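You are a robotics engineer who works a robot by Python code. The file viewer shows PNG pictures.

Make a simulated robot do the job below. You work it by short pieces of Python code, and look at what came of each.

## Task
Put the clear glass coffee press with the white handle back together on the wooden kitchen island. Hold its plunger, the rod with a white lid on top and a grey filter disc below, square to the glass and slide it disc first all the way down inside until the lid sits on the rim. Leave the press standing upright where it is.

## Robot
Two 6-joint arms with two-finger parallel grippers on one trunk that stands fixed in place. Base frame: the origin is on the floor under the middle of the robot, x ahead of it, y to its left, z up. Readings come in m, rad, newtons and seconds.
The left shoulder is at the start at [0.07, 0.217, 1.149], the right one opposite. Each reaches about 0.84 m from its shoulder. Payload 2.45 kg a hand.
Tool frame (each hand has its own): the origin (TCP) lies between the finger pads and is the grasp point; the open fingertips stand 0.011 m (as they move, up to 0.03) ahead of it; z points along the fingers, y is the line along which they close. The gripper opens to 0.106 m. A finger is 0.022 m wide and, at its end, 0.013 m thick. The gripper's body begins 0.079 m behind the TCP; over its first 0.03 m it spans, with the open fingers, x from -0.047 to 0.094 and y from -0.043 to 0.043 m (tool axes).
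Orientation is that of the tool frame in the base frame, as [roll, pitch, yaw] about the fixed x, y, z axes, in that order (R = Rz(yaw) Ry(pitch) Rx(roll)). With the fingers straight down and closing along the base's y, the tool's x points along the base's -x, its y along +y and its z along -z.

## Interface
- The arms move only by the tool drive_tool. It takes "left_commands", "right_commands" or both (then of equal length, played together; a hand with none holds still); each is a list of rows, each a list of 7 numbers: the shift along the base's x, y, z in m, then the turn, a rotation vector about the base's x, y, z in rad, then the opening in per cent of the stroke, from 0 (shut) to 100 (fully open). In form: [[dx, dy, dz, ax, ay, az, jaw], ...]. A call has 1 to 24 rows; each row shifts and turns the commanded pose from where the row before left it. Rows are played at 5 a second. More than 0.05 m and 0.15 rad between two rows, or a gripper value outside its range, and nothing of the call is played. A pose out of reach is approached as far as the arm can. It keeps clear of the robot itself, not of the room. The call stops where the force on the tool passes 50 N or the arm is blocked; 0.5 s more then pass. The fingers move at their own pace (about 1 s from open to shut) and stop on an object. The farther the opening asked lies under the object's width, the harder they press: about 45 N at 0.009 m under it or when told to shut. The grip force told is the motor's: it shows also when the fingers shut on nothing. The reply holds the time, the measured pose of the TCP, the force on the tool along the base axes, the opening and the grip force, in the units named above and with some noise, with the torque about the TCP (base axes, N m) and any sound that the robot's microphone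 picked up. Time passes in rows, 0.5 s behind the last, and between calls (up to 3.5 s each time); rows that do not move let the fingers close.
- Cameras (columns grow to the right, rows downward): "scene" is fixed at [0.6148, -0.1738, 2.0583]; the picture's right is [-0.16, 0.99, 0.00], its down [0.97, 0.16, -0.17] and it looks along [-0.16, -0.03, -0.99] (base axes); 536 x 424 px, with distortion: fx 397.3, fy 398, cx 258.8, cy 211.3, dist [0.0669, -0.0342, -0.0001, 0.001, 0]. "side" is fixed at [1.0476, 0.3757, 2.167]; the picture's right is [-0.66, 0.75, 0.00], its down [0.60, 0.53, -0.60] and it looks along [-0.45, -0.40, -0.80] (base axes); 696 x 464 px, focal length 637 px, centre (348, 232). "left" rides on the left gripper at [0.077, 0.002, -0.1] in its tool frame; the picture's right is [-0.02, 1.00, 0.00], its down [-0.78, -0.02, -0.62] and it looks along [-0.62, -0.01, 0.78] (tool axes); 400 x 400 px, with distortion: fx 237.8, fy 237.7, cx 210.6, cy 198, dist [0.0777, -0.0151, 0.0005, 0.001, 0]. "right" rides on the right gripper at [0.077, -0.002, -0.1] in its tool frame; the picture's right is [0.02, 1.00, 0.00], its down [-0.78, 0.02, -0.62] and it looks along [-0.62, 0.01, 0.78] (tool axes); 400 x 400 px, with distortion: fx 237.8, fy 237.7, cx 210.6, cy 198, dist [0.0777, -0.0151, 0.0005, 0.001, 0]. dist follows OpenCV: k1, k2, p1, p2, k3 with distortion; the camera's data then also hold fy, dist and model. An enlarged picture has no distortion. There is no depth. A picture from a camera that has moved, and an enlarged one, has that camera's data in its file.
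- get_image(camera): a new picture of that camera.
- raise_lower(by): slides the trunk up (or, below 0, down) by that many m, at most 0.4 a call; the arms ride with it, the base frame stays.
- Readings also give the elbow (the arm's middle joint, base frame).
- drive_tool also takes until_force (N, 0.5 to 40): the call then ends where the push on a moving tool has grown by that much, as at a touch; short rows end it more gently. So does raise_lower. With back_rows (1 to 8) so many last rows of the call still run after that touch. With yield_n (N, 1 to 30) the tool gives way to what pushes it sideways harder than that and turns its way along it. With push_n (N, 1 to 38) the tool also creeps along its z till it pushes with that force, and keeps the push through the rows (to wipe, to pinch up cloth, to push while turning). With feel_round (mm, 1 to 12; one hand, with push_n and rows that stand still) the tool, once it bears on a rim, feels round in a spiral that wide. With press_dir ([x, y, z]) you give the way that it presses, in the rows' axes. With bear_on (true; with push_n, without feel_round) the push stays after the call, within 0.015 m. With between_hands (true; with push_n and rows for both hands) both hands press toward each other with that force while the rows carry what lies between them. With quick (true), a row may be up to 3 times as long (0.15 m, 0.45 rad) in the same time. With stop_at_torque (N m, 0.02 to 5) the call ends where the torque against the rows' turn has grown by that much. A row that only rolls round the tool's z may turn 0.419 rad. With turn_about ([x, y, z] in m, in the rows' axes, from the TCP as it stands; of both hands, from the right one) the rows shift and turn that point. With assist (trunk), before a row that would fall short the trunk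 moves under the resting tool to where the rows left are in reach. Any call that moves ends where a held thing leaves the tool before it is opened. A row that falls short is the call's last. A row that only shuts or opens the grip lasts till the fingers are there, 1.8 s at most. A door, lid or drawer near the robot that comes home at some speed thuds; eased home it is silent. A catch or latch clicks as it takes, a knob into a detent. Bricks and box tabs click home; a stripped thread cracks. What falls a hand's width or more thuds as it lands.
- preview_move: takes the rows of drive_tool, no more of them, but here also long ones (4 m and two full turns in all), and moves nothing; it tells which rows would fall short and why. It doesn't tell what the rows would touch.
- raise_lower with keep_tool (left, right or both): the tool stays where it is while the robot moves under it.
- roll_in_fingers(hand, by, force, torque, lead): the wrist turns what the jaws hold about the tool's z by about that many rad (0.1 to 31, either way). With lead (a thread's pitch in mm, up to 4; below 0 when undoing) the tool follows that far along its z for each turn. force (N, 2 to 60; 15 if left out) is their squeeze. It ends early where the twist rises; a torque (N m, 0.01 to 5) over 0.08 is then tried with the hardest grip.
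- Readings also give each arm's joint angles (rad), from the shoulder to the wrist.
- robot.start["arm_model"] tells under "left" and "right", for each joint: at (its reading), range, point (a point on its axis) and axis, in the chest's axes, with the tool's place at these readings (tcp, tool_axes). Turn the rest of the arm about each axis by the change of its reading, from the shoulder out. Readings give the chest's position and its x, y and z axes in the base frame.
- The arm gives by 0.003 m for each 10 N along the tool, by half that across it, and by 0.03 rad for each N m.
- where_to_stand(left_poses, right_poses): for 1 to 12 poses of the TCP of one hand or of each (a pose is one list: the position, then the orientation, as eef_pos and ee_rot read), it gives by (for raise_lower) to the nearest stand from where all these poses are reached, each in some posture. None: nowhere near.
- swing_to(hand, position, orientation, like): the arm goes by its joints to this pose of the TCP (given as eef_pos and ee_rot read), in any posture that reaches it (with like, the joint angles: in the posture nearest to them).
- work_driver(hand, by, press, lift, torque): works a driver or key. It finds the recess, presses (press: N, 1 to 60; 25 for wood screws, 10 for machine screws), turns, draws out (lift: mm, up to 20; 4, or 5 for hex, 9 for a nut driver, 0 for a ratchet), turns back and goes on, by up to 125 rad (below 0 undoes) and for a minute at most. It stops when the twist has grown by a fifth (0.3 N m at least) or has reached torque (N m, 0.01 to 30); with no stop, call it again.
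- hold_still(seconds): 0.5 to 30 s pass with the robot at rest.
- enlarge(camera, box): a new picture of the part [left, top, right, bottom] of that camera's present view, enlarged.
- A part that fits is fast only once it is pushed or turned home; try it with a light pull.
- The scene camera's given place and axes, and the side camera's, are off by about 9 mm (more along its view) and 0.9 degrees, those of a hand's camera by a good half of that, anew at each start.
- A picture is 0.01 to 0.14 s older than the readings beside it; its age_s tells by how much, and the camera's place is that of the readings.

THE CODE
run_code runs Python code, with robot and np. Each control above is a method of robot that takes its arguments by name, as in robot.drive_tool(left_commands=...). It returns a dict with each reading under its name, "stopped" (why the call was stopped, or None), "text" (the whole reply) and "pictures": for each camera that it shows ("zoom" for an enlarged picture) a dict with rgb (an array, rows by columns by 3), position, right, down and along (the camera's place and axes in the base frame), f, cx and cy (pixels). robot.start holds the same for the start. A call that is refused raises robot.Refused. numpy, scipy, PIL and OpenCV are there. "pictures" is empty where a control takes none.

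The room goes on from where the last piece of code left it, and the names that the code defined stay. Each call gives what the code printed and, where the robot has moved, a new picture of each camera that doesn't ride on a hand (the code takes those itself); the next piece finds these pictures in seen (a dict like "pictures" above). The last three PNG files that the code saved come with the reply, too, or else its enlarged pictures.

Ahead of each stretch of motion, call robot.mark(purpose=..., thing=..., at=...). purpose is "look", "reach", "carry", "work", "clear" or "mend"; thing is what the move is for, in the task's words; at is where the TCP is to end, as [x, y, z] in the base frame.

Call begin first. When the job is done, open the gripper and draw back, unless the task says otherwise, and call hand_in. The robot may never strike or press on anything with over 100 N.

Request:
begin()

```text
The code runs in /workdir/runs/start0.
clock: 0.0
left_eef_pos: [0.4015, 0.3354, 1.0503]
left_ee_rot: [-3.141, 0.001, -3.141]
left_force: [0.3, 0.1, 0.3]
left_moment: [0.02, -0.01, 0.01]
left_finger_gap: 0.106
left_grip_force: 0.1
left_joint angles: [-0.012, 2.368, 0.0, 2.059, 2.3, -1.216, 0.356]
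left_elbow: [0.1003, 0.426, 1.3639]
right_eef_pos: [0.3225, -0.4698, 1.2111]
right_ee_rot: [3.141, -0.002, 3.141]
right_force: [-0.6, 0.0, 0.0]
right_moment: [-0.01, 0.04, 0.0]
right_finger_gap: 0.106
right_grip_force: 0.2
right_joint angles: [0.496, 2.033, 0.0, 1.707, 2.094, -2.0, 0.133]
right_elbow: [0.0344, -0.4839, 1.2805]
trunk travel left (down, up): [-0.622, 0.318]
chest position: [0.0018, -0.0007, 1.1489]
chest axes: [[1.0, 0.0, -0.0017], [0.0, 1.0, 0.0004], [0.0017, -0.0004, 1.0]]
at 0 s; pictures: scene, side
```

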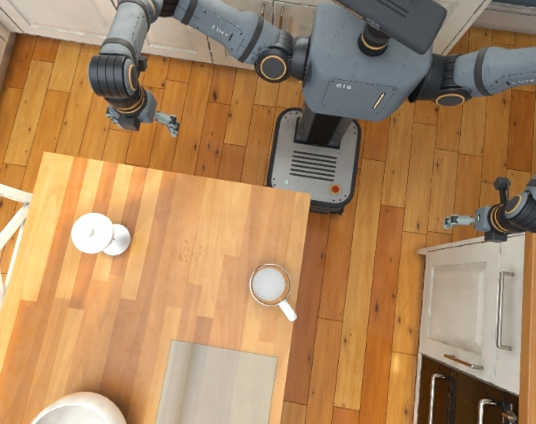

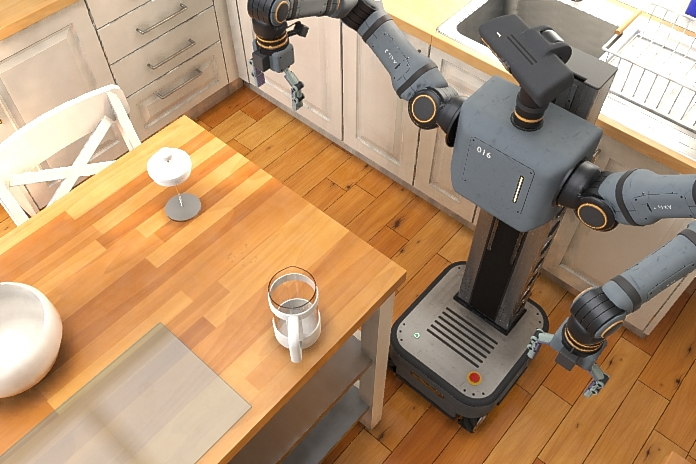

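```python
from PIL import Image
import cv2
print(robot.start.keys())
for k,v in robot.start['pictures'].items(): print(k,{a:b for a,b in v.items() if a!='rgb'})
Z={}
Z['sp']=robot.enlarge(camera='scene',box=[60,195,145,280])['pictures']['zoom']
Z['sg']=robot.enlarge(camera='scene',box=[230,250,310,330])['pictures']['zoom']
Z['dp']=robot.enlarge(camera='side',box=[125,135,225,235])['pictures']['zoom']
Z['dg']=robot.enlarge(camera='side',box=[240,255,350,365])['pictures']['zoom']
for k,v in Z.items():
    print(k,v['rgb'].shape,{a:b for a,b in v.items() if a!='rgb'})
    Image.fromarray(v['rgb']).save(k+'.png')
print(robot.start['arm_model'])
```

```text
dict_keys(['stopped', 'text', 'clock', 'left_eef_pos', 'left_ee_rot', 'left_force', 'left_moment', 'left_finger_gap', 'left_grip_force', 'left_joint angles', 'left_elbow', 'right_eef_pos', 'right_ee_rot', 'right_force', 'right_moment', 'right_finger_gap', 'right_grip_force', 'right_joint angles', 'right_elbow', 'trunk travel left (down, up)', 'chest position', 'chest axes', 'pictures', 'arm_model'])
scene {'position': array([ 0.6148, -0.1738,  2.0583]), 'right': array([-0.1584,  0.9874,  0.    ]), 'down': array([ 0.9736,  0.1562, -0.1664]), 'along': array([-0.1643, -0.0264, -0.9861]), 'f': 397.3, 'cx': 258.8, 'cy': 211.3, 'fy': 398.0, 'dist': array([ 0.0669, -0.0342, -0.0001,  0.001 ,  0.    ]), 'model': 'radial', 'age_s': 0.058}
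right {'position': array([ 0.2448, -0.4732,  1.3111]), 'right': array([-2.200e-02,  9.998e-01,  7.000e-04]), 'down': array([0.7844, 0.0168, 0.6199]), 'along': array([ 0.6198,  0.0143, -0.7846]), 'f': 237.8, 'cx': 210.6, 'cy': 198.0, 'fy': 237.7, 'dist': array([ 0.0777, -0.0151,  0.0005,  0.001 ,  0.    ]), 'model': 'radial', 'age_s': 0.045}
left {'position': array([0.3243, 0.3381, 1.1505]), 'right': array([2.220e-02, 9.998e-01, 3.000e-04]), 'down': array([ 0.7832, -0.0176,  0.6217]), 'along': array([ 0.6214, -0.0137, -0.7834]), 'f': 237.8, 'cx': 210.6, 'cy': 198.0, 'fy': 237.7, 'dist': array([ 0.0777, -0.0151,  0.0005,  0.001 ,  0.    ]), 'model': 'radial', 'age_s': 0.035}
side {'position': array([1.0476, 0.3757, 2.167 ]), 'right': array([-0.6636,  0.7481,  0.    ]), 'down': array([ 0.5965,  0.5292, -0.6034]), 'along': array([-0.4514, -0.4004, -0.7974]), 'f': 637.4, 'cx': 348.0, 'cy': 232.0, 'age_s': 0.054}
sp (421, 536, 3) {'position': array([ 0.6148, -0.1738,  2.0583]), 'right': array([-0.1584,  0.9874,  0.    ]), 'down': array([ 0.9736,  0.1562, -0.1664]), 'along': array([-0.1643, -0.0264, -0.9861]), 'f': 1982.6, 'cx': 1039.8, 'cy': 80.9, 'age_s': 0.058}
sg (421, 536, 3) {'position': array([ 0.6148, -0.1738,  2.0583]), 'right': array([-0.1584,  0.9874,  0.    ]), 'down': array([ 0.9736,  0.1562, -0.1664]), 'along': array([-0.1643, -0.0264, -0.9861]), 'f': 2111.8, 'cx': 208.7, 'cy': -205.1, 'age_s': 0.058}
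dp (464, 696, 3) {'position': array([1.0476, 0.3757, 2.167 ]), 'right': array([-0.6636,  0.7481,  0.    ]), 'down': array([ 0.5965,  0.5292, -0.6034]), 'along': array([-0.4514, -0.4004, -0.7974]), 'f': 2957.6, 'cx': 1150.7, 'cy': 450.1, 'age_s': 0.054}
dg (464, 696, 3) {'position': array([1.0476, 0.3757, 2.167 ]), 'right': array([-0.6636,  0.7481,  0.    ]), 'down': array([ 0.5965,  0.5292, -0.6034]), 'along': array([-0.4514, -0.4004, -0.7974]), 'f': 2688.7, 'cx': 571.6, 'cy': -97.0, 'age_s': 0.054}
{'left': {'at': [-0.01274, 2.36771, 0.0, 2.05879, 2.30052, -1.2158, 0.35675], 'range': [[-1.15192, 2.96706], [-0.40143, 2.56563], [0.0, 0.0], [0.03491, 2.51327], [-2.86234, 2.86234], [-2.00713, 0.95993], [-3.00197, 3.00197]], 'point': [[0.068, 0.1482, 0.0005], [0.068, 0.2172, 0.0005], [0.0687, 0.2796, 0.0643], [0.1, 0.4253, 0.2129], [0.2048, 0.4097, 0.1958], [0.3976, 0.3378, 0.1202], [0.3977, 0.3378, 0.0652]], 'axis': [[0.0, -1.0, 0.0004], [0.9999, 0.0, -0.0111], [0.0, 0.0, 0.0], [-0.0077, 0.7149, -0.6992], [-0.8795, 0.3279, 0.345], [-0.3495, -0.9369, -0.0006], [-0.0029, 0.0004, 1.0]], 'slides': [False, False, False, False, False, False, False], 'tcp': [0.3982, 0.3378, -0.0968], 'tool_axes': [[-1.0, 0.0003, -0.0029], [0.0003, 1.0, -0.0004], [0.0029, -0.0004, -1.0]]}, 'right': {'at': [0.4948, 2.03418, 0.0, 1.70641, 2.0937, -2.00067, 0.13352], 'range': [[-1.15192, 2.96706], [-0.40143, 2.56563], [0.0, 0.0], [0.03491, 2.51327], [-2.86234, 2.86234], [-2.00713, 0.95993], [-3.00197, 3.00197]], 'point': [[0.068, -0.1472, 0.0006], [0.068, -0.2162, 0.0007], [0.049, -0.296, 0.0358], [0.0307, -0.4823, 0.1318], [0.1208, -0.4961, 0.1885], [0.3181, -0.4695, 0.2803], [0.3182, -0.4695, 0.2253]], 'axis': [[0.0, -1.0, 0.0004], [-0.8792, -0.0002, -0.4764], [0.0, 0.0, 0.0], [-0.4261, 0.4473, 0.7863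], [0.9, 0.1211, 0.4188], [0.133, -0.9911, 0.0007], [0.0024, -0.0004, -1.0]], 'slides': [False, False, False, False, False, False, False], 'tcp': [0.3186, -0.4696, 0.0633], 'tool_axes': [[-1.0, 0.0, -0.0024], [0.0, 1.0, -0.0004], [0.0024, -0.0004, -1.0]]}}
at 0 s; pictures: sg.png, dp.png, dg.png
```

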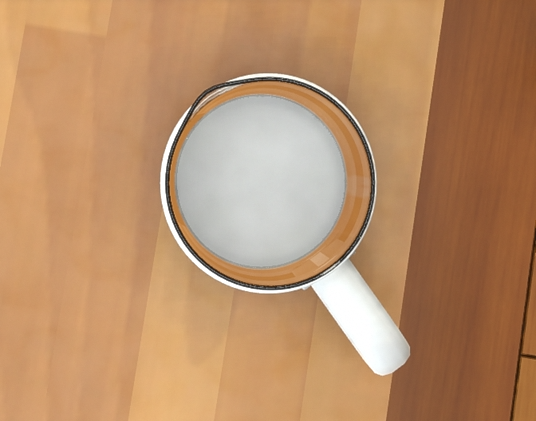

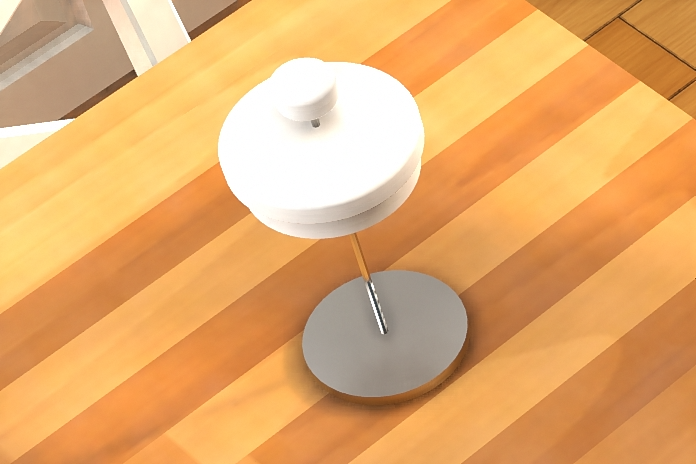

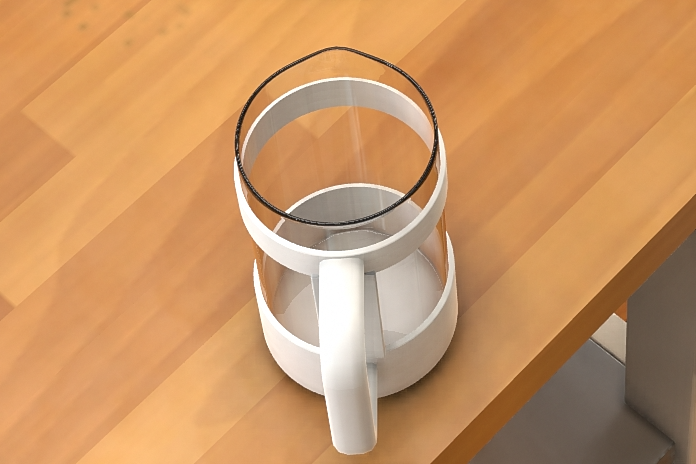

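View /workdir/runs/start0/sp.png

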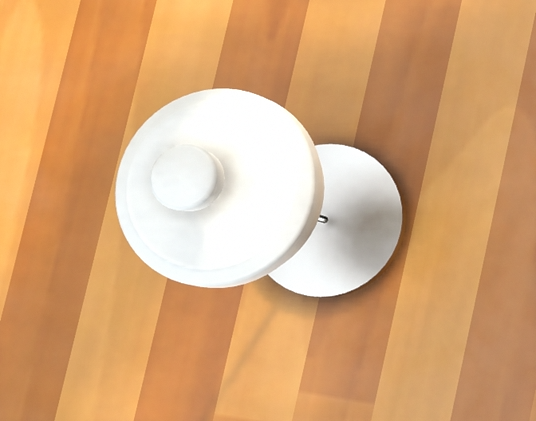

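```python
for k in ['left','right']:
    Image.fromarray(robot.start['pictures'][k]['rgb']).resize((800,800),Image.LANCZOS).save('h_'+k+'.png')
def ray(c,u,v):
    x=(u-c['cx'])/c['f']; y=(v-c['cy'])/c.get('fy',c['f'])
    if 'dist' in c:
        K=np.array([[c['f'],0,c['cx']],[0,c['fy'],c['cy']],[0,0,1]])
        x,y=cv2.undistortPoints(np.array([[[u,v]]],float),K,np.array(c['dist'],float))[0,0]
    d=np.array(c['along'])+x*np.array(c['right'])+y*np.array(c['down'])
    return np.array(c['position']),d/np.linalg.norm(d)
def proj(c,P):
    P=np.atleast_2d(P)-c['position']
    z=P@c['along'];x=P@c['right']/z;y=P@c['down']/z
    if 'dist' in c:
        k1,k2,p1,p2,k3=c['dist'];r=x*x+y*y;s=1+k1*r+k2*r*r+k3*r**3
        x,y=x*s+2*p1*x*y+p2*(r+2*x*x),y*s+p1*(r+2*y*y)+2*p2*x*y
    return np.stack([c['f']*x+c['cx'],c.get('fy',c['f'])*y+c['cy']],-1)
def tri(*rs):
    A=np.zeros((3,3));b=np.zeros(3)
    for o,d in rs:
        M=np.eye(3)-np.outer(d,d);A+=M;b+=M@o
    p=np.linalg.solve(A,b)
    return p,[float(np.linalg.norm(np.cross(p-o,d))) for o,d in rs]
def onz(r,z):
    o,d=r;return o+d*(z-o[2])/d[2]
np.set_printoptions(precision=4,suppress=True)
print('rim',tri(ray(Z['sg'],270,183),ray(Z['dg'],337,138)))
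```

```text
rim (array([ 0.624 , -0.1449,  1.1119]), [0.00011818288013947817, 0.00011818288013971382])
at 0 s; pictures: h_left.png, h_right.png
```

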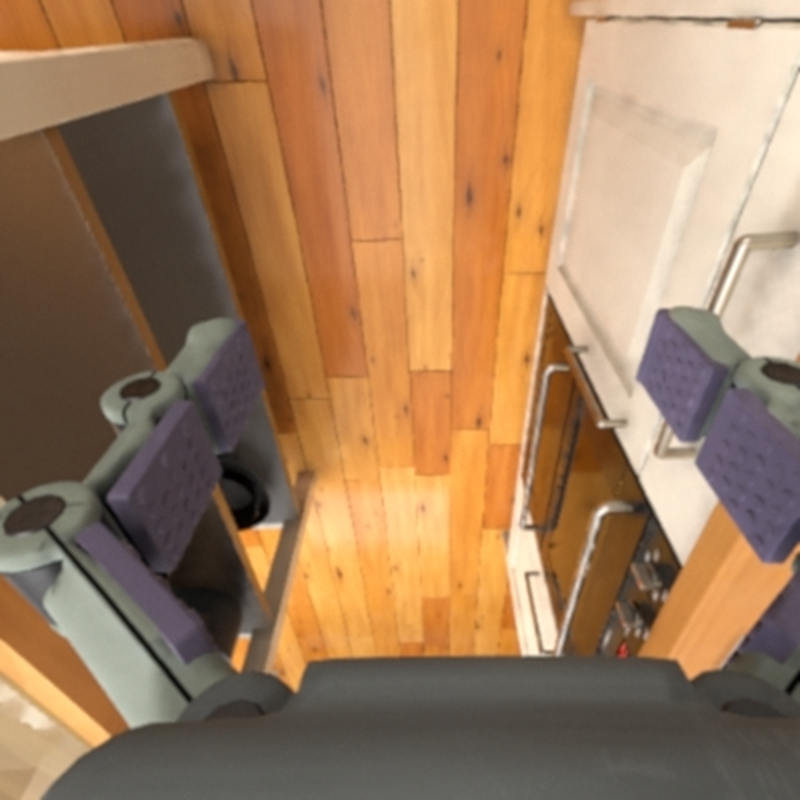

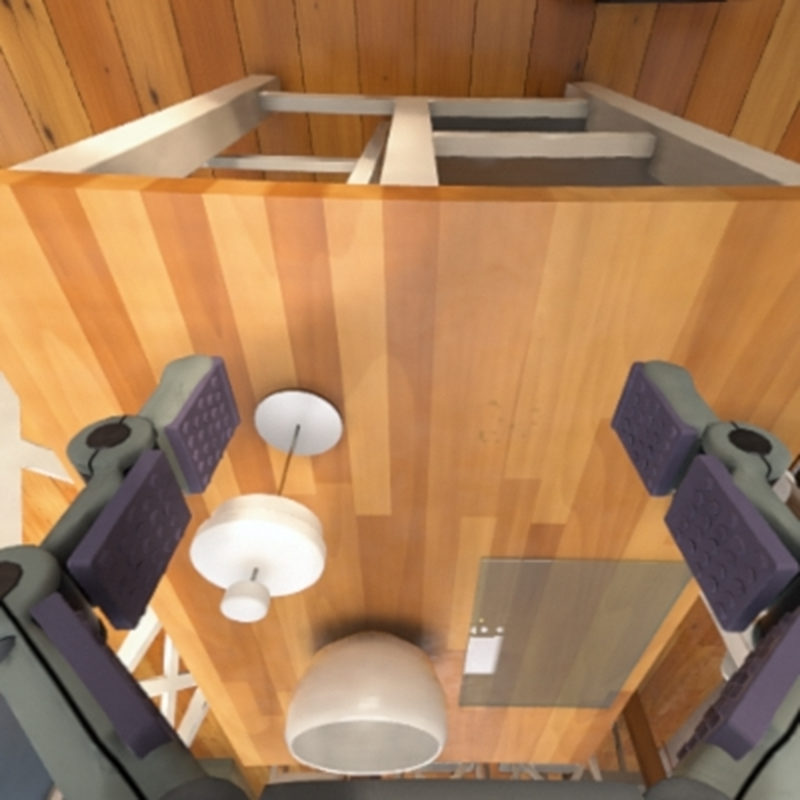

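```python
Z['rp']=robot.enlarge(camera='right',box=[70,185,200,315])['pictures']['zoom']
Z['dp2']=robot.enlarge(camera='side',box=[135,140,215,228])['pictures']['zoom']
for k in ['rp','dp2']:
    v=Z[k];print(k,v['rgb'].shape,{a:b for a,b in v.items() if a!='rgb'})
def save(k,s=2):
    im=Image.fromarray(Z[k]['rgb']); im.resize((im.width*s,im.height*s),Image.BICUBIC).save(k+'.png')
save('rp');save('dp2');save('sp')
```

```text
rp (400, 400, 3) {'position': array([ 0.2448, -0.4732,  1.3111]), 'right': array([-0.022 ,  0.9998,  0.0007]), 'down': array([0.7844, 0.0168, 0.6199]), 'along': array([ 0.6198,  0.0143, -0.7846]), 'f': 743.6, 'cx': 431.2, 'cy': 40.5, 'age_s': 0.045}
dp2 (464, 696, 3) {'position': array([1.0476, 0.3757, 2.167 ]), 'right': array([-0.6636,  0.7481,  0.    ]), 'down': array([ 0.5965,  0.5292, -0.6034]), 'along': array([-0.4514, -0.4004, -0.7974]), 'f': 3360.9, 'cx': 1260.2, 'cy': 485.1, 'age_s': 0.054}
at 0 s; pictures: rp.png, dp2.png, sp.png
```

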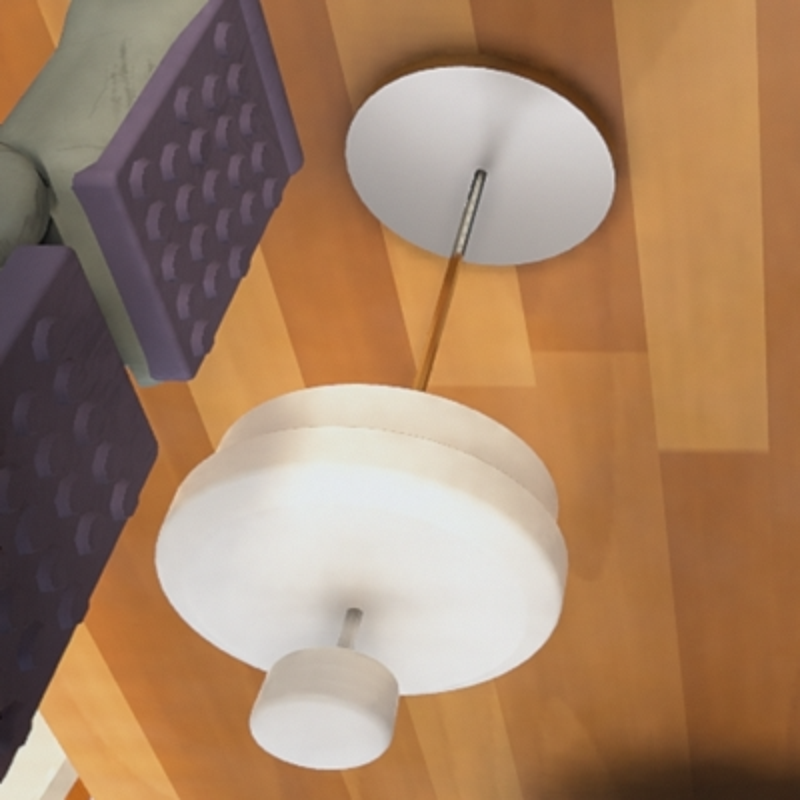

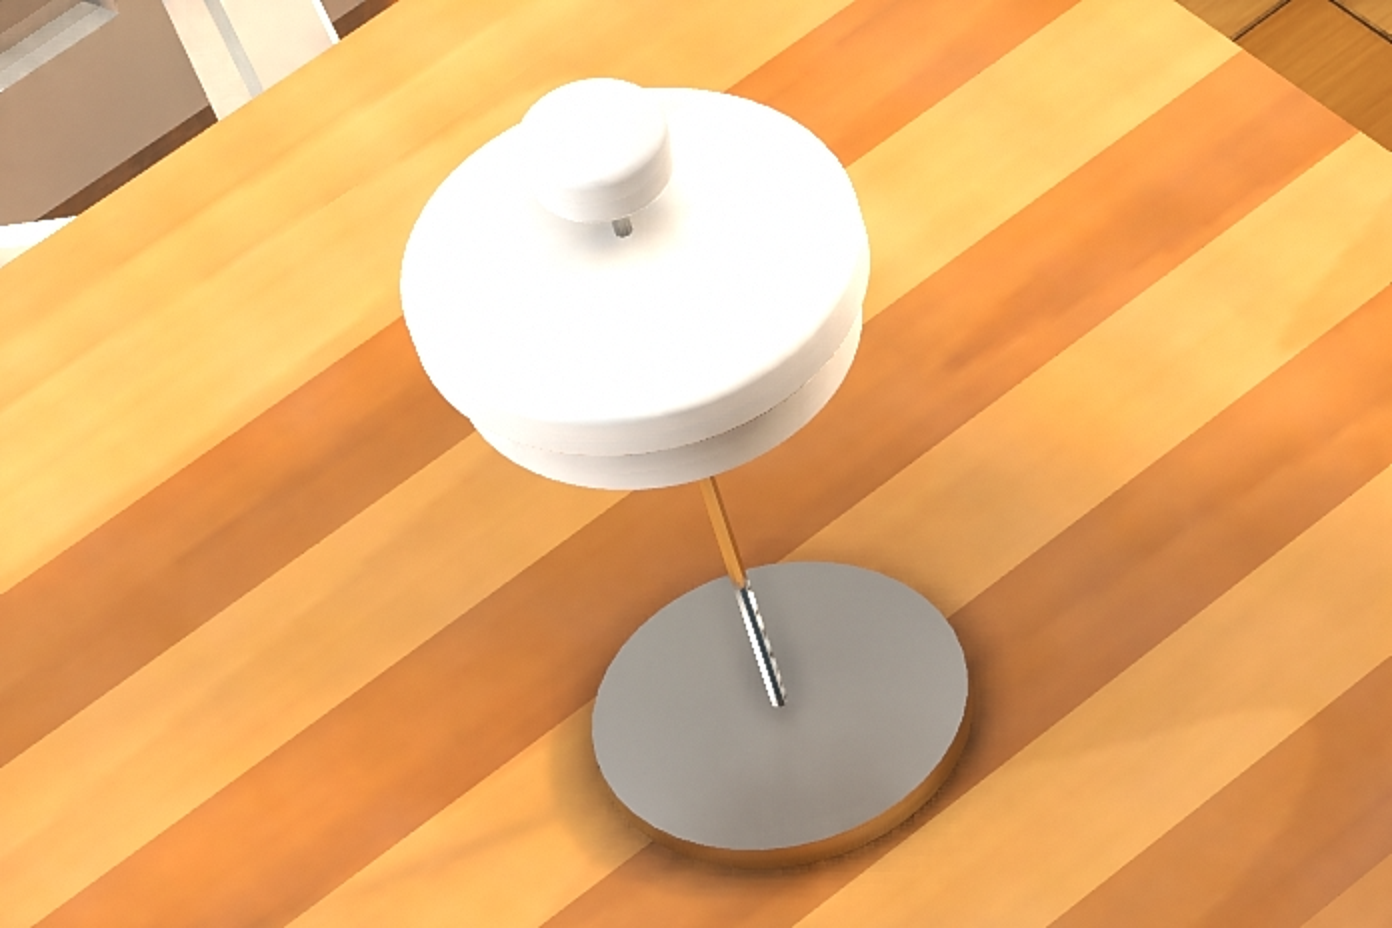

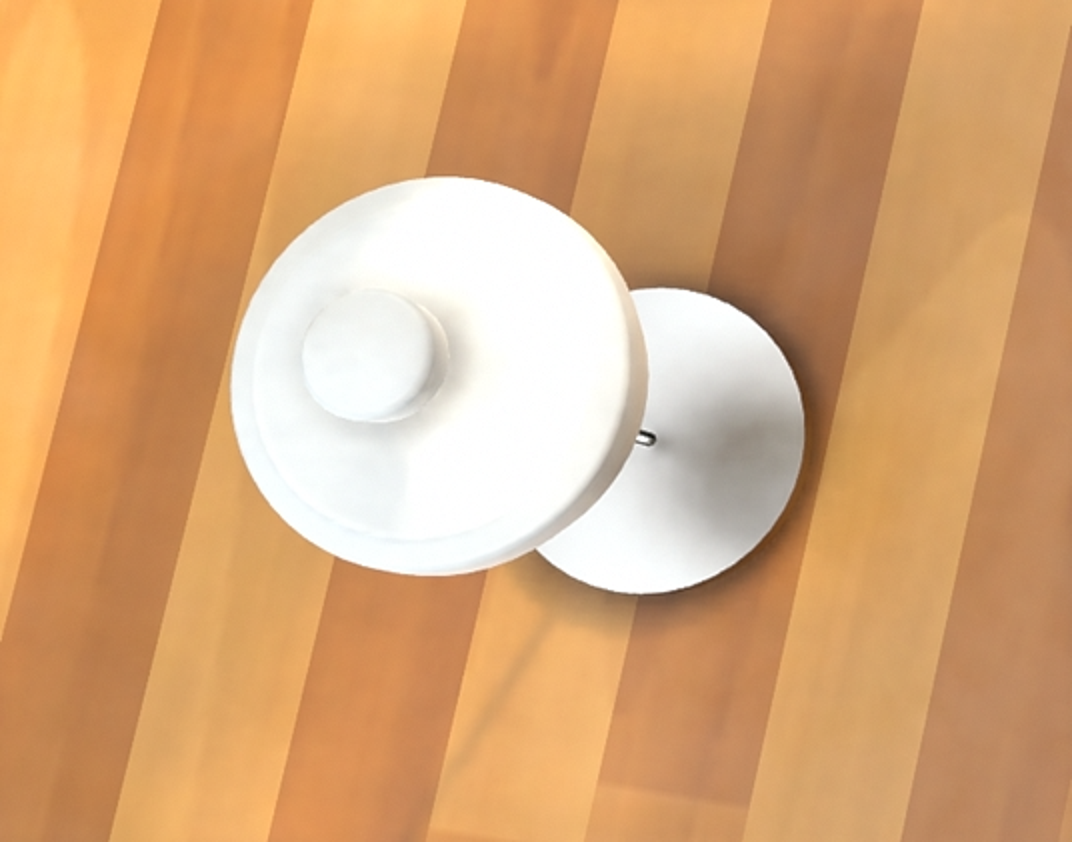

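```python
def R2(k,u,v): return ray(Z[k],u/2,v/2)
print('disc ctr',tri(R2('rp',481,174),R2('dp2',779,702),R2('sp',649,438)))
print(' pairs',tri(R2('rp',481,174),R2('dp2',779,702)),tri(R2('rp',481,174),R2('sp',649,438)),tri(R2('dp2',779,702),R2('sp',649,438)))
print('lid top',tri(R2('rp',355,612),R2('dp2',624,231)))
print('knob top',tri(R2('rp',321,724),R2('dp2',593,130),R2('sp',366,355)))
print(' pairs',tri(R2('rp',321,724),R2('dp2',593,130)),tri(R2('rp',321,724),R2('sp',366,355)),tri(R2('dp2',593,130),R2('sp',366,355)))
S=robot.start['pictures']
print('corner1',tri(ray(S['scene'],310.5,193.5),ray(S['side'],405.5,271)))
print('corner2',tri(ray(S['scene'],43.5,152.5),ray(S['side'],184.5,115.5)))
save('sg');save('dg')
```

```text
disc ctr (array([ 0.5709, -0.5889,  0.9514]), [0.0009145841617689794, 0.0021129660534832096, 0.002488550205206069])
 pairs (array([ 0.5708, -0.5904,  0.9514]), [0.0009687868256558867, 0.000968786825656098]) (array([ 0.5711, -0.5885,  0.9496]), [0.001456375223081341, 0.0014563752230812492]) (array([ 0.5726, -0.5847,  0.9584]), [0.0015437986337830552, 0.0015437986337831899])
lid top (array([ 0.5711, -0.59  ,  1.1099]), [0.0019800763314304607, 0.001980076331430396])
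knob top (array([ 0.5701, -0.5887,  1.1389]), [0.0016122177605240827, 0.003969838608782158, 0.0027020126611011453])
 pairs (array([ 0.5702, -0.5903,  1.139 ]), [0.00266789205357824, 0.002667892053578049]) (array([ 0.5698, -0.5875,  1.1371]), [0.0008343926305970121, 0.0008343926305974826]) (array([ 0.5723, -0.5835,  1.1479]), [0.0024392932200304777, 0.0024392932200301143])
corner1 (array([ 0.3539, -0.065 ,  0.9456]), [0.0014904178466399367, 0.0014904178466399894])
corner2 (array([ 0.3638, -0.8298,  0.964 ]), [0.001032432376961133, 0.001032432376961243])
at 0 s; pictures: sg.png, dg.png
```

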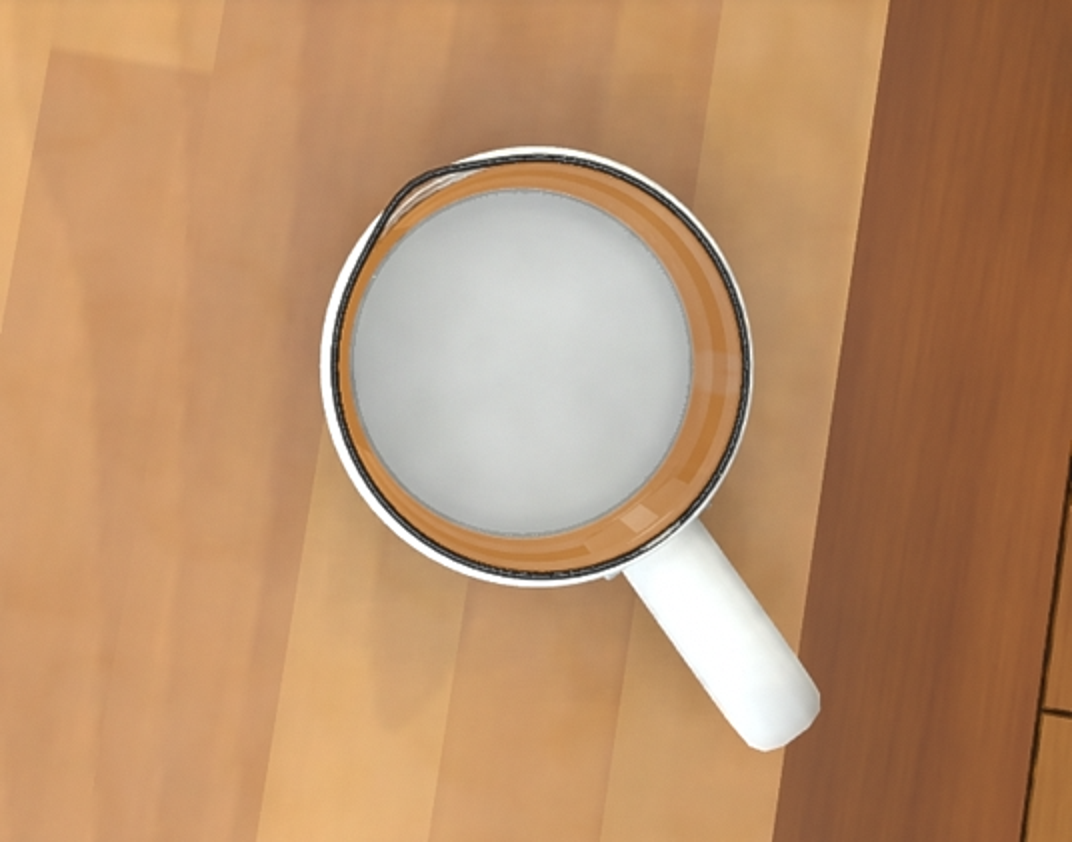

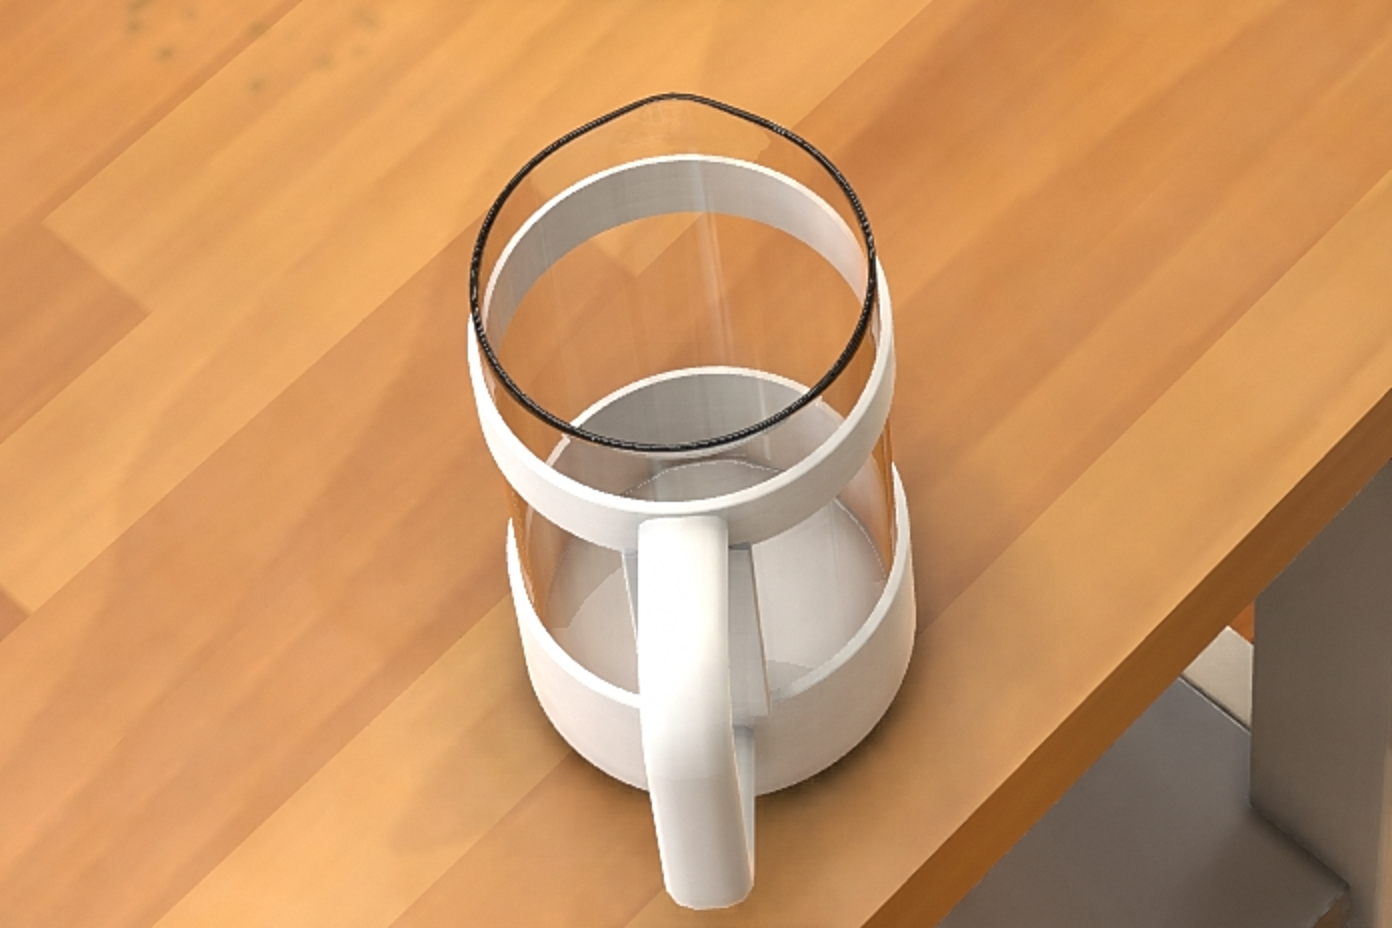

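```python
from scipy.optimize import least_squares
from scipy.spatial.transform import Rotation as Rot
def circ(k,pts,z,s=2):
    P=np.array([onz(ray(Z[k],u/s,v/s),z)[:2] for u,v in pts])
    r=least_squares(lambda q:np.linalg.norm(P-q[:2],axis=1)-q[2],[*P.mean(0),0.04])
    return r.x,np.abs(r.fun).max()
print('disc rp',circ('rp',[(346,150),(462,66),(615,180),(503,265),(400,232),(570,102)],0.951))
print('disc dp',circ('dp2',[(593,722),(808,561),(968,685),(755,849),(650,822),(900,795)],0.951))
print('disc sp',circ('sp',[(665,288),(804,430),(640,594),(760,540),(760,325)],0.951))
print('knob sp',circ('sp',[(303,357),(368,289),(368,421),(433,355)],1.137))
print('lid sp',circ('sp',[(231,388),(448,177),(430,575),(300,240),(290,520)],1.100))
print('rim sg',circ('sg',[(335,368),(540,157),(746,368),(538,575),(686,218),(395,515),(686,515)],1.11))
print('floor sg',circ('sg',[(352,365),(522,189),(693,362),(522,536)],0.955))
print('rim dg',circ('dg',[(473,290),(873,270),(670,447),(540,412),(820,385),(820,157),(520,172)],1.11))
down=[np.pi,0,np.pi]
print(robot.where_to_stand(right_poses=[[0.571,-0.589,1.143,*down],[0.571,-0.589,1.19,*down]])['text'])
print(robot.where_to_stand(right_poses=[[0.571,-0.589,1.143,*down],[0.571,-0.589,1.34,*down],[0.624,-0.145,1.34,*down],[0.624,-0.145,1.15,*down]])['text'])
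print(robot.preview_move(right_commands=[[0.2485,-0.119,-0.02,0,0,0,70],[0,0,-0.048,0,0,0,70]])['text'])
```

```text
disc rp (array([ 0.5688, -0.5889,  0.0428]), np.float64(0.0005925933384650084))
disc dp (array([ 0.5706, -0.5918,  0.0433]), np.float64(0.0007003087838665031))
disc sp (array([ 0.5714, -0.5859,  0.043 ]), np.float64(0.0003085820974491199))
knob sp (array([ 0.5698, -0.5862,  0.0154]), np.float64(0.00019196518756342193))
lid sp (array([ 0.5701, -0.5858,  0.0485]), np.float64(0.0006810246301533623))
rim sg (array([ 0.6238, -0.1449,  0.0455]), np.float64(0.00019850768395714147))
floor sg (array([ 0.6252, -0.1448,  0.0438]), np.float64(2.197602091794093e-05))
rim dg (array([ 0.623 , -0.1466,  0.0463]), np.float64(0.00031608798344954364))
by: None
by: None
right hand would fall short: row 1, 2 (row 1: joint 2 at its end (1 is at the shoulder); short by 0.061 m and 0.0 rad; the last pose is in reach with the trunk moved by 0.2 m; with assist the robot looks for a place from which the rows are in reach)
at 0 s; pictures: scene, side
```

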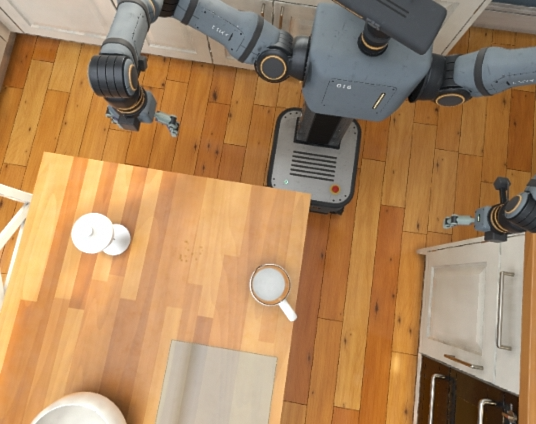

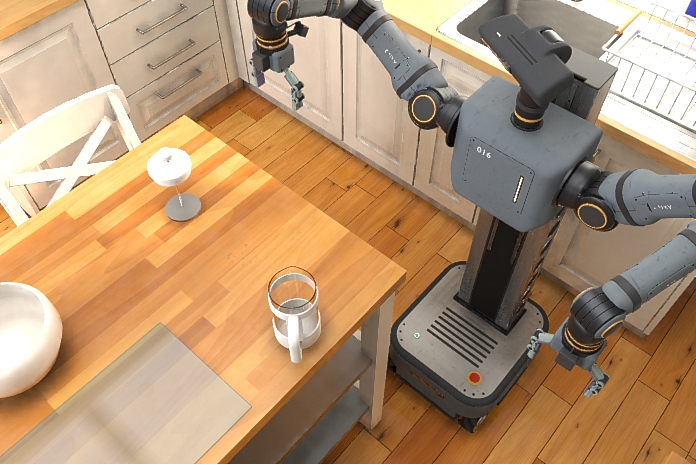

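```python
AM=robot.start['arm_model']['right']
def fk(q):
    R=np.eye(3);t=np.zeros(3)
    for i in range(7):
        a=np.array(AM['axis'][i]);p=np.array(AM['point'][i])
        if not a.any(): continue
        Ri=Rot.from_rotvec(a/np.linalg.norm(a)*(q[i]-AM['at'][i])).as_matrix()
        t=t+R@(p-Ri@p);R=R@Ri
    return R@np.array(AM['tcp'])+t,R@np.array(AM['tool_axes']).T
idx=[0,1,3,4,5,6];rg=np.array(AM['range'])[idx]
def ik(p,R,h,q0):
    def f(x):
        q=np.zeros(7);q[idx]=x;pp,RR=fk(q)
        return np.r_[pp+[0.002,-0.0007,h]-p,0.2*Rot.from_matrix(RR@R.T).as_rotvec()]
    r=least_squares(f,np.clip(np.array(q0)[idx],rg[:,0]+1e-3,rg[:,1]-1e-3),bounds=(rg[:,0],rg[:,1]))
    q=np.zeros(7);q[idx]=r.x
    return q,np.linalg.norm(r.fun)
Rd=np.diag([-1.,1,-1])
def ori(tilt,az): return Rot.from_euler('z',az,degrees=True).as_matrix()@Rot.from_euler('y',-tilt,degrees=True).as_matrix()@Rd
for tilt,az in [(12,-30),(15,-30),(20,-30),(15,-20)]:
  R=ori(tilt,az);e=Rot.from_matrix(R).as_euler('xyz')
  ps=[[0.555,-0.58,1.2],[0.568,-0.587,1.14],[0.568,-0.587,1.22],[0.60,-0.35,1.34],[0.621,-0.143,1.34],[0.621,-0.143,1.155]]
  print(tilt,az,R[:,2],robot.where_to_stand(right_poses=[[*p,*e] for p in ps])['text'])
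  for h in [1.40,1.45]:
    q,_=ik(np.array([0.3225,-0.47,1.211]),Rd,h,AM['at']);print(' h',h,q,_)
    for p in ps:
        q,er=ik(np.array(p),R,h,q);print('   ',p,q.round(2),round(er,4))
```

```text
12 -30 [ 0.1801 -0.104  -0.9781] by: None
 h 1.4 [ 0.0687  1.5709  0.      1.8586  1.6135 -1.8718  0.2928] 0.06522744404171893
    [0.555, -0.58, 1.2] [ 0.85  0.8   0.    1.09  0.53 -1.84  0.13] 0.0
    [0.568, -0.587, 1.14] [ 0.82  0.75  0.    0.96  0.49 -1.68  0.09] 0.0
    [0.568, -0.587, 1.22] [ 0.99  0.76  0.    0.97  0.43 -1.84  0.06] 0.0
    [0.6, -0.35, 1.34] [ 1.01  0.37  0.    1.43  0.27 -2.01  0.4 ] 0.0718
    [0.621, -0.143, 1.34] [ 1.14 -0.28  0.    1.23 -0.42 -2.01  0.51] 0.063
    [0.621, -0.143, 1.155] [ 0.79 -0.24  0.    1.35 -0.33 -1.96  0.53] 0.0
 h 1.45 [-0.0968  1.5709  0.      1.8583  1.566  -1.7157  0.2894] 0.0648088123365313
    [0.555, -0.58, 1.2] [ 0.75  0.8   0.    1.08  0.56 -1.73  0.14] 0.0
    [0.568, -0.587, 1.14] [ 0.76  0.73  0.    0.9   0.5  -1.57  0.08] 0.0
    [0.568, -0.587, 1.22] [ 0.88  0.76  0.    0.97  0.48 -1.75  0.09] 0.0
    [0.6, -0.35, 1.34] [ 0.9   0.38  0.    1.49  0.29 -2.01  0.43] 0.0538
    [0.621, -0.143, 1.34] [ 0.99 -0.3   0.    1.35 -0.44 -2.01  0.49] 0.0462
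    [0.621, -0.143, 1.155] [ 0.71 -0.24  0.    1.31 -0.32 -1.85  0.55] 0.0
15 -30 [ 0.2241 -0.1294 -0.9659] by: None
 h 1.4 [ 0.0687  1.5709  0.      1.8586  1.6135 -1.8718  0.2928] 0.06522744404171893
    [0.555, -0.58, 1.2] [ 0.79  0.84  0.    1.17  0.58 -1.8   0.17] 0.0
    [0.568, -0.587, 1.14] [ 0.75  0.78  0.    1.04  0.54 -1.65  0.13] 0.0
    [0.568, -0.587, 1.22] [ 0.92  0.79  0.    1.06  0.48 -1.81  0.1 ] 0.0
    [0.6, -0.35, 1.34] [ 0.97  0.38  0.    1.51  0.26 -2.01  0.41] 0.0655
    [0.621, -0.143, 1.34] [ 1.05 -0.34  0.    1.38 -0.54 -2.01  0.44] 0.055
    [0.621, -0.143, 1.155] [ 0.75 -0.27  0.    1.39 -0.39 -1.93  0.51] 0.0
 h 1.45 [-0.0968  1.5709  0.      1.8583  1.566  -1.7157  0.2894] 0.0648088123365313
    [0.555, -0.58, 1.2] [ 0.68  0.83  0.    1.16  0.61 -1.69  0.19] 0.0
    [0.568, -0.587, 1.14] [ 0.69  0.76  0.    0.99  0.54 -1.54  0.12] 0.0
    [0.568, -0.587, 1.22] [ 0.8   0.79  0.    1.06  0.53 -1.71  0.13] 0.0
    [0.6, -0.35, 1.34] [ 0.87  0.37  0.    1.54  0.25 -2.01  0.43] 0.0474
    [0.621, -0.143, 1.34] [ 0.95 -0.32  0.    1.42 -0.5  -2.01  0.45] 0.038
    [0.621, -0.143, 1.155] [ 0.67 -0.26  0.    1.36 -0.38 -1.82  0.53] 0.0
20 -30 [ 0.2962 -0.171  -0.9397] by: None
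 h 1.4 [ 0.0687  1.5709  0.      1.8586  1.6135 -1.8718  0.2928] 0.06522744404171893
    [0.555, -0.58, 1.2] [ 0.67  0.9   0.    1.28  0.67 -1.71  0.24] 0.0
    [0.568, -0.587, 1.14] [ 0.64  0.83  0.    1.17  0.61 -1.57  0.2 ] 0.0
    [0.568, -0.587, 1.22] [ 0.8   0.84  0.    1.19  0.57 -1.75  0.17] 0.0
    [0.6, -0.35, 1.34] [ 0.94  0.36  0.    1.59  0.2  -2.01  0.4 ] 0.0545
    [0.621, -0.143, 1.34] [ 1.01 -0.37  0.    1.46 -0.62 -2.01  0.39] 0.0403
    [0.621, -0.143, 1.155] [ 0.69 -0.31  0.    1.46 -0.48 -1.86  0.48] 0.0
 h 1.45 [-0.0968  1.5709  0.      1.8583  1.566  -1.7157  0.2894] 0.0648088123365313
    [0.555, -0.58, 1.2] [ 0.57  0.89  0.    1.27  0.68 -1.6   0.26] 0.0
    [0.568, -0.587, 1.14] [ 0.57  0.8   0.    1.12  0.6  -1.46  0.19] 0.0
    [0.568, -0.587, 1.22] [ 0.69  0.84  0.    1.19  0.61 -1.64  0.2 ] 0.0
    [0.6, -0.35, 1.34] [ 0.84  0.35  0.    1.62  0.19 -2.01  0.42] 0.0364
    [0.621, -0.143, 1.34] [ 0.92 -0.35  0.    1.48 -0.57 -2.01  0.42] 0.0235
    [0.621, -0.143, 1.155] [ 0.61 -0.3   0.    1.43 -0.47 -1.75  0.51] 0.0
15 -20 [ 0.2432 -0.0885 -0.9659] by: None
 h 1.4 [ 0.0687  1.5709  0.      1.8586  1.6135 -1.8718  0.2928] 0.06522744404171893
    [0.555, -0.58, 1.2] [ 0.78  0.85  0.    1.15  0.64 -1.78 -0.  ] 0.0
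    [0.568, -0.587, 1.14] [ 0.75  0.8   0.    1.03  0.6  -1.64 -0.05] 0.0
    [0.568, -0.587, 1.22] [ 0.92  0.81  0.    1.04  0.54 -1.8  -0.07] 0.0
    [0.6, -0.35, 1.34] [ 0.94  0.44  0.    1.55  0.42 -2.01  0.31] 0.0613
    [0.621, -0.143, 1.34] [ 1.04 -0.31  0.    1.4  -0.47 -2.01  0.29] 0.0548
    [0.621, -0.143, 1.155] [ 0.74 -0.25  0.    1.42 -0.33 -1.92  0.34] 0.0
 h 1.45 [-0.0968  1.5709  0.      1.8583  1.566  -1.7157  0.2894] 0.0648088123365313
    [0.555, -0.58, 1.2] [ 0.68  0.85  0.    1.14  0.67 -1.67  0.01] 0.0
    [0.568, -0.587, 1.14] [ 0.69  0.77  0.    0.97  0.6  -1.53 -0.06] 0.0
    [0.568, -0.587, 1.22] [ 0.8   0.81  0.    1.04  0.59 -1.7  -0.05] 0.0
    [0.6, -0.35, 1.34] [ 0.86  0.42  0.    1.56  0.36 -2.01  0.3 ] 0.0432
    [0.621, -0.143, 1.34] [ 0.94 -0.3   0.    1.44 -0.44 -2.01  0.3 ] 0.0377
    [0.621, -0.143, 1.155] [ 0.66 -0.24  0.    1.39 -0.32 -1.81  0.36] 0.0
at 0 s; pictures: scene, side
```

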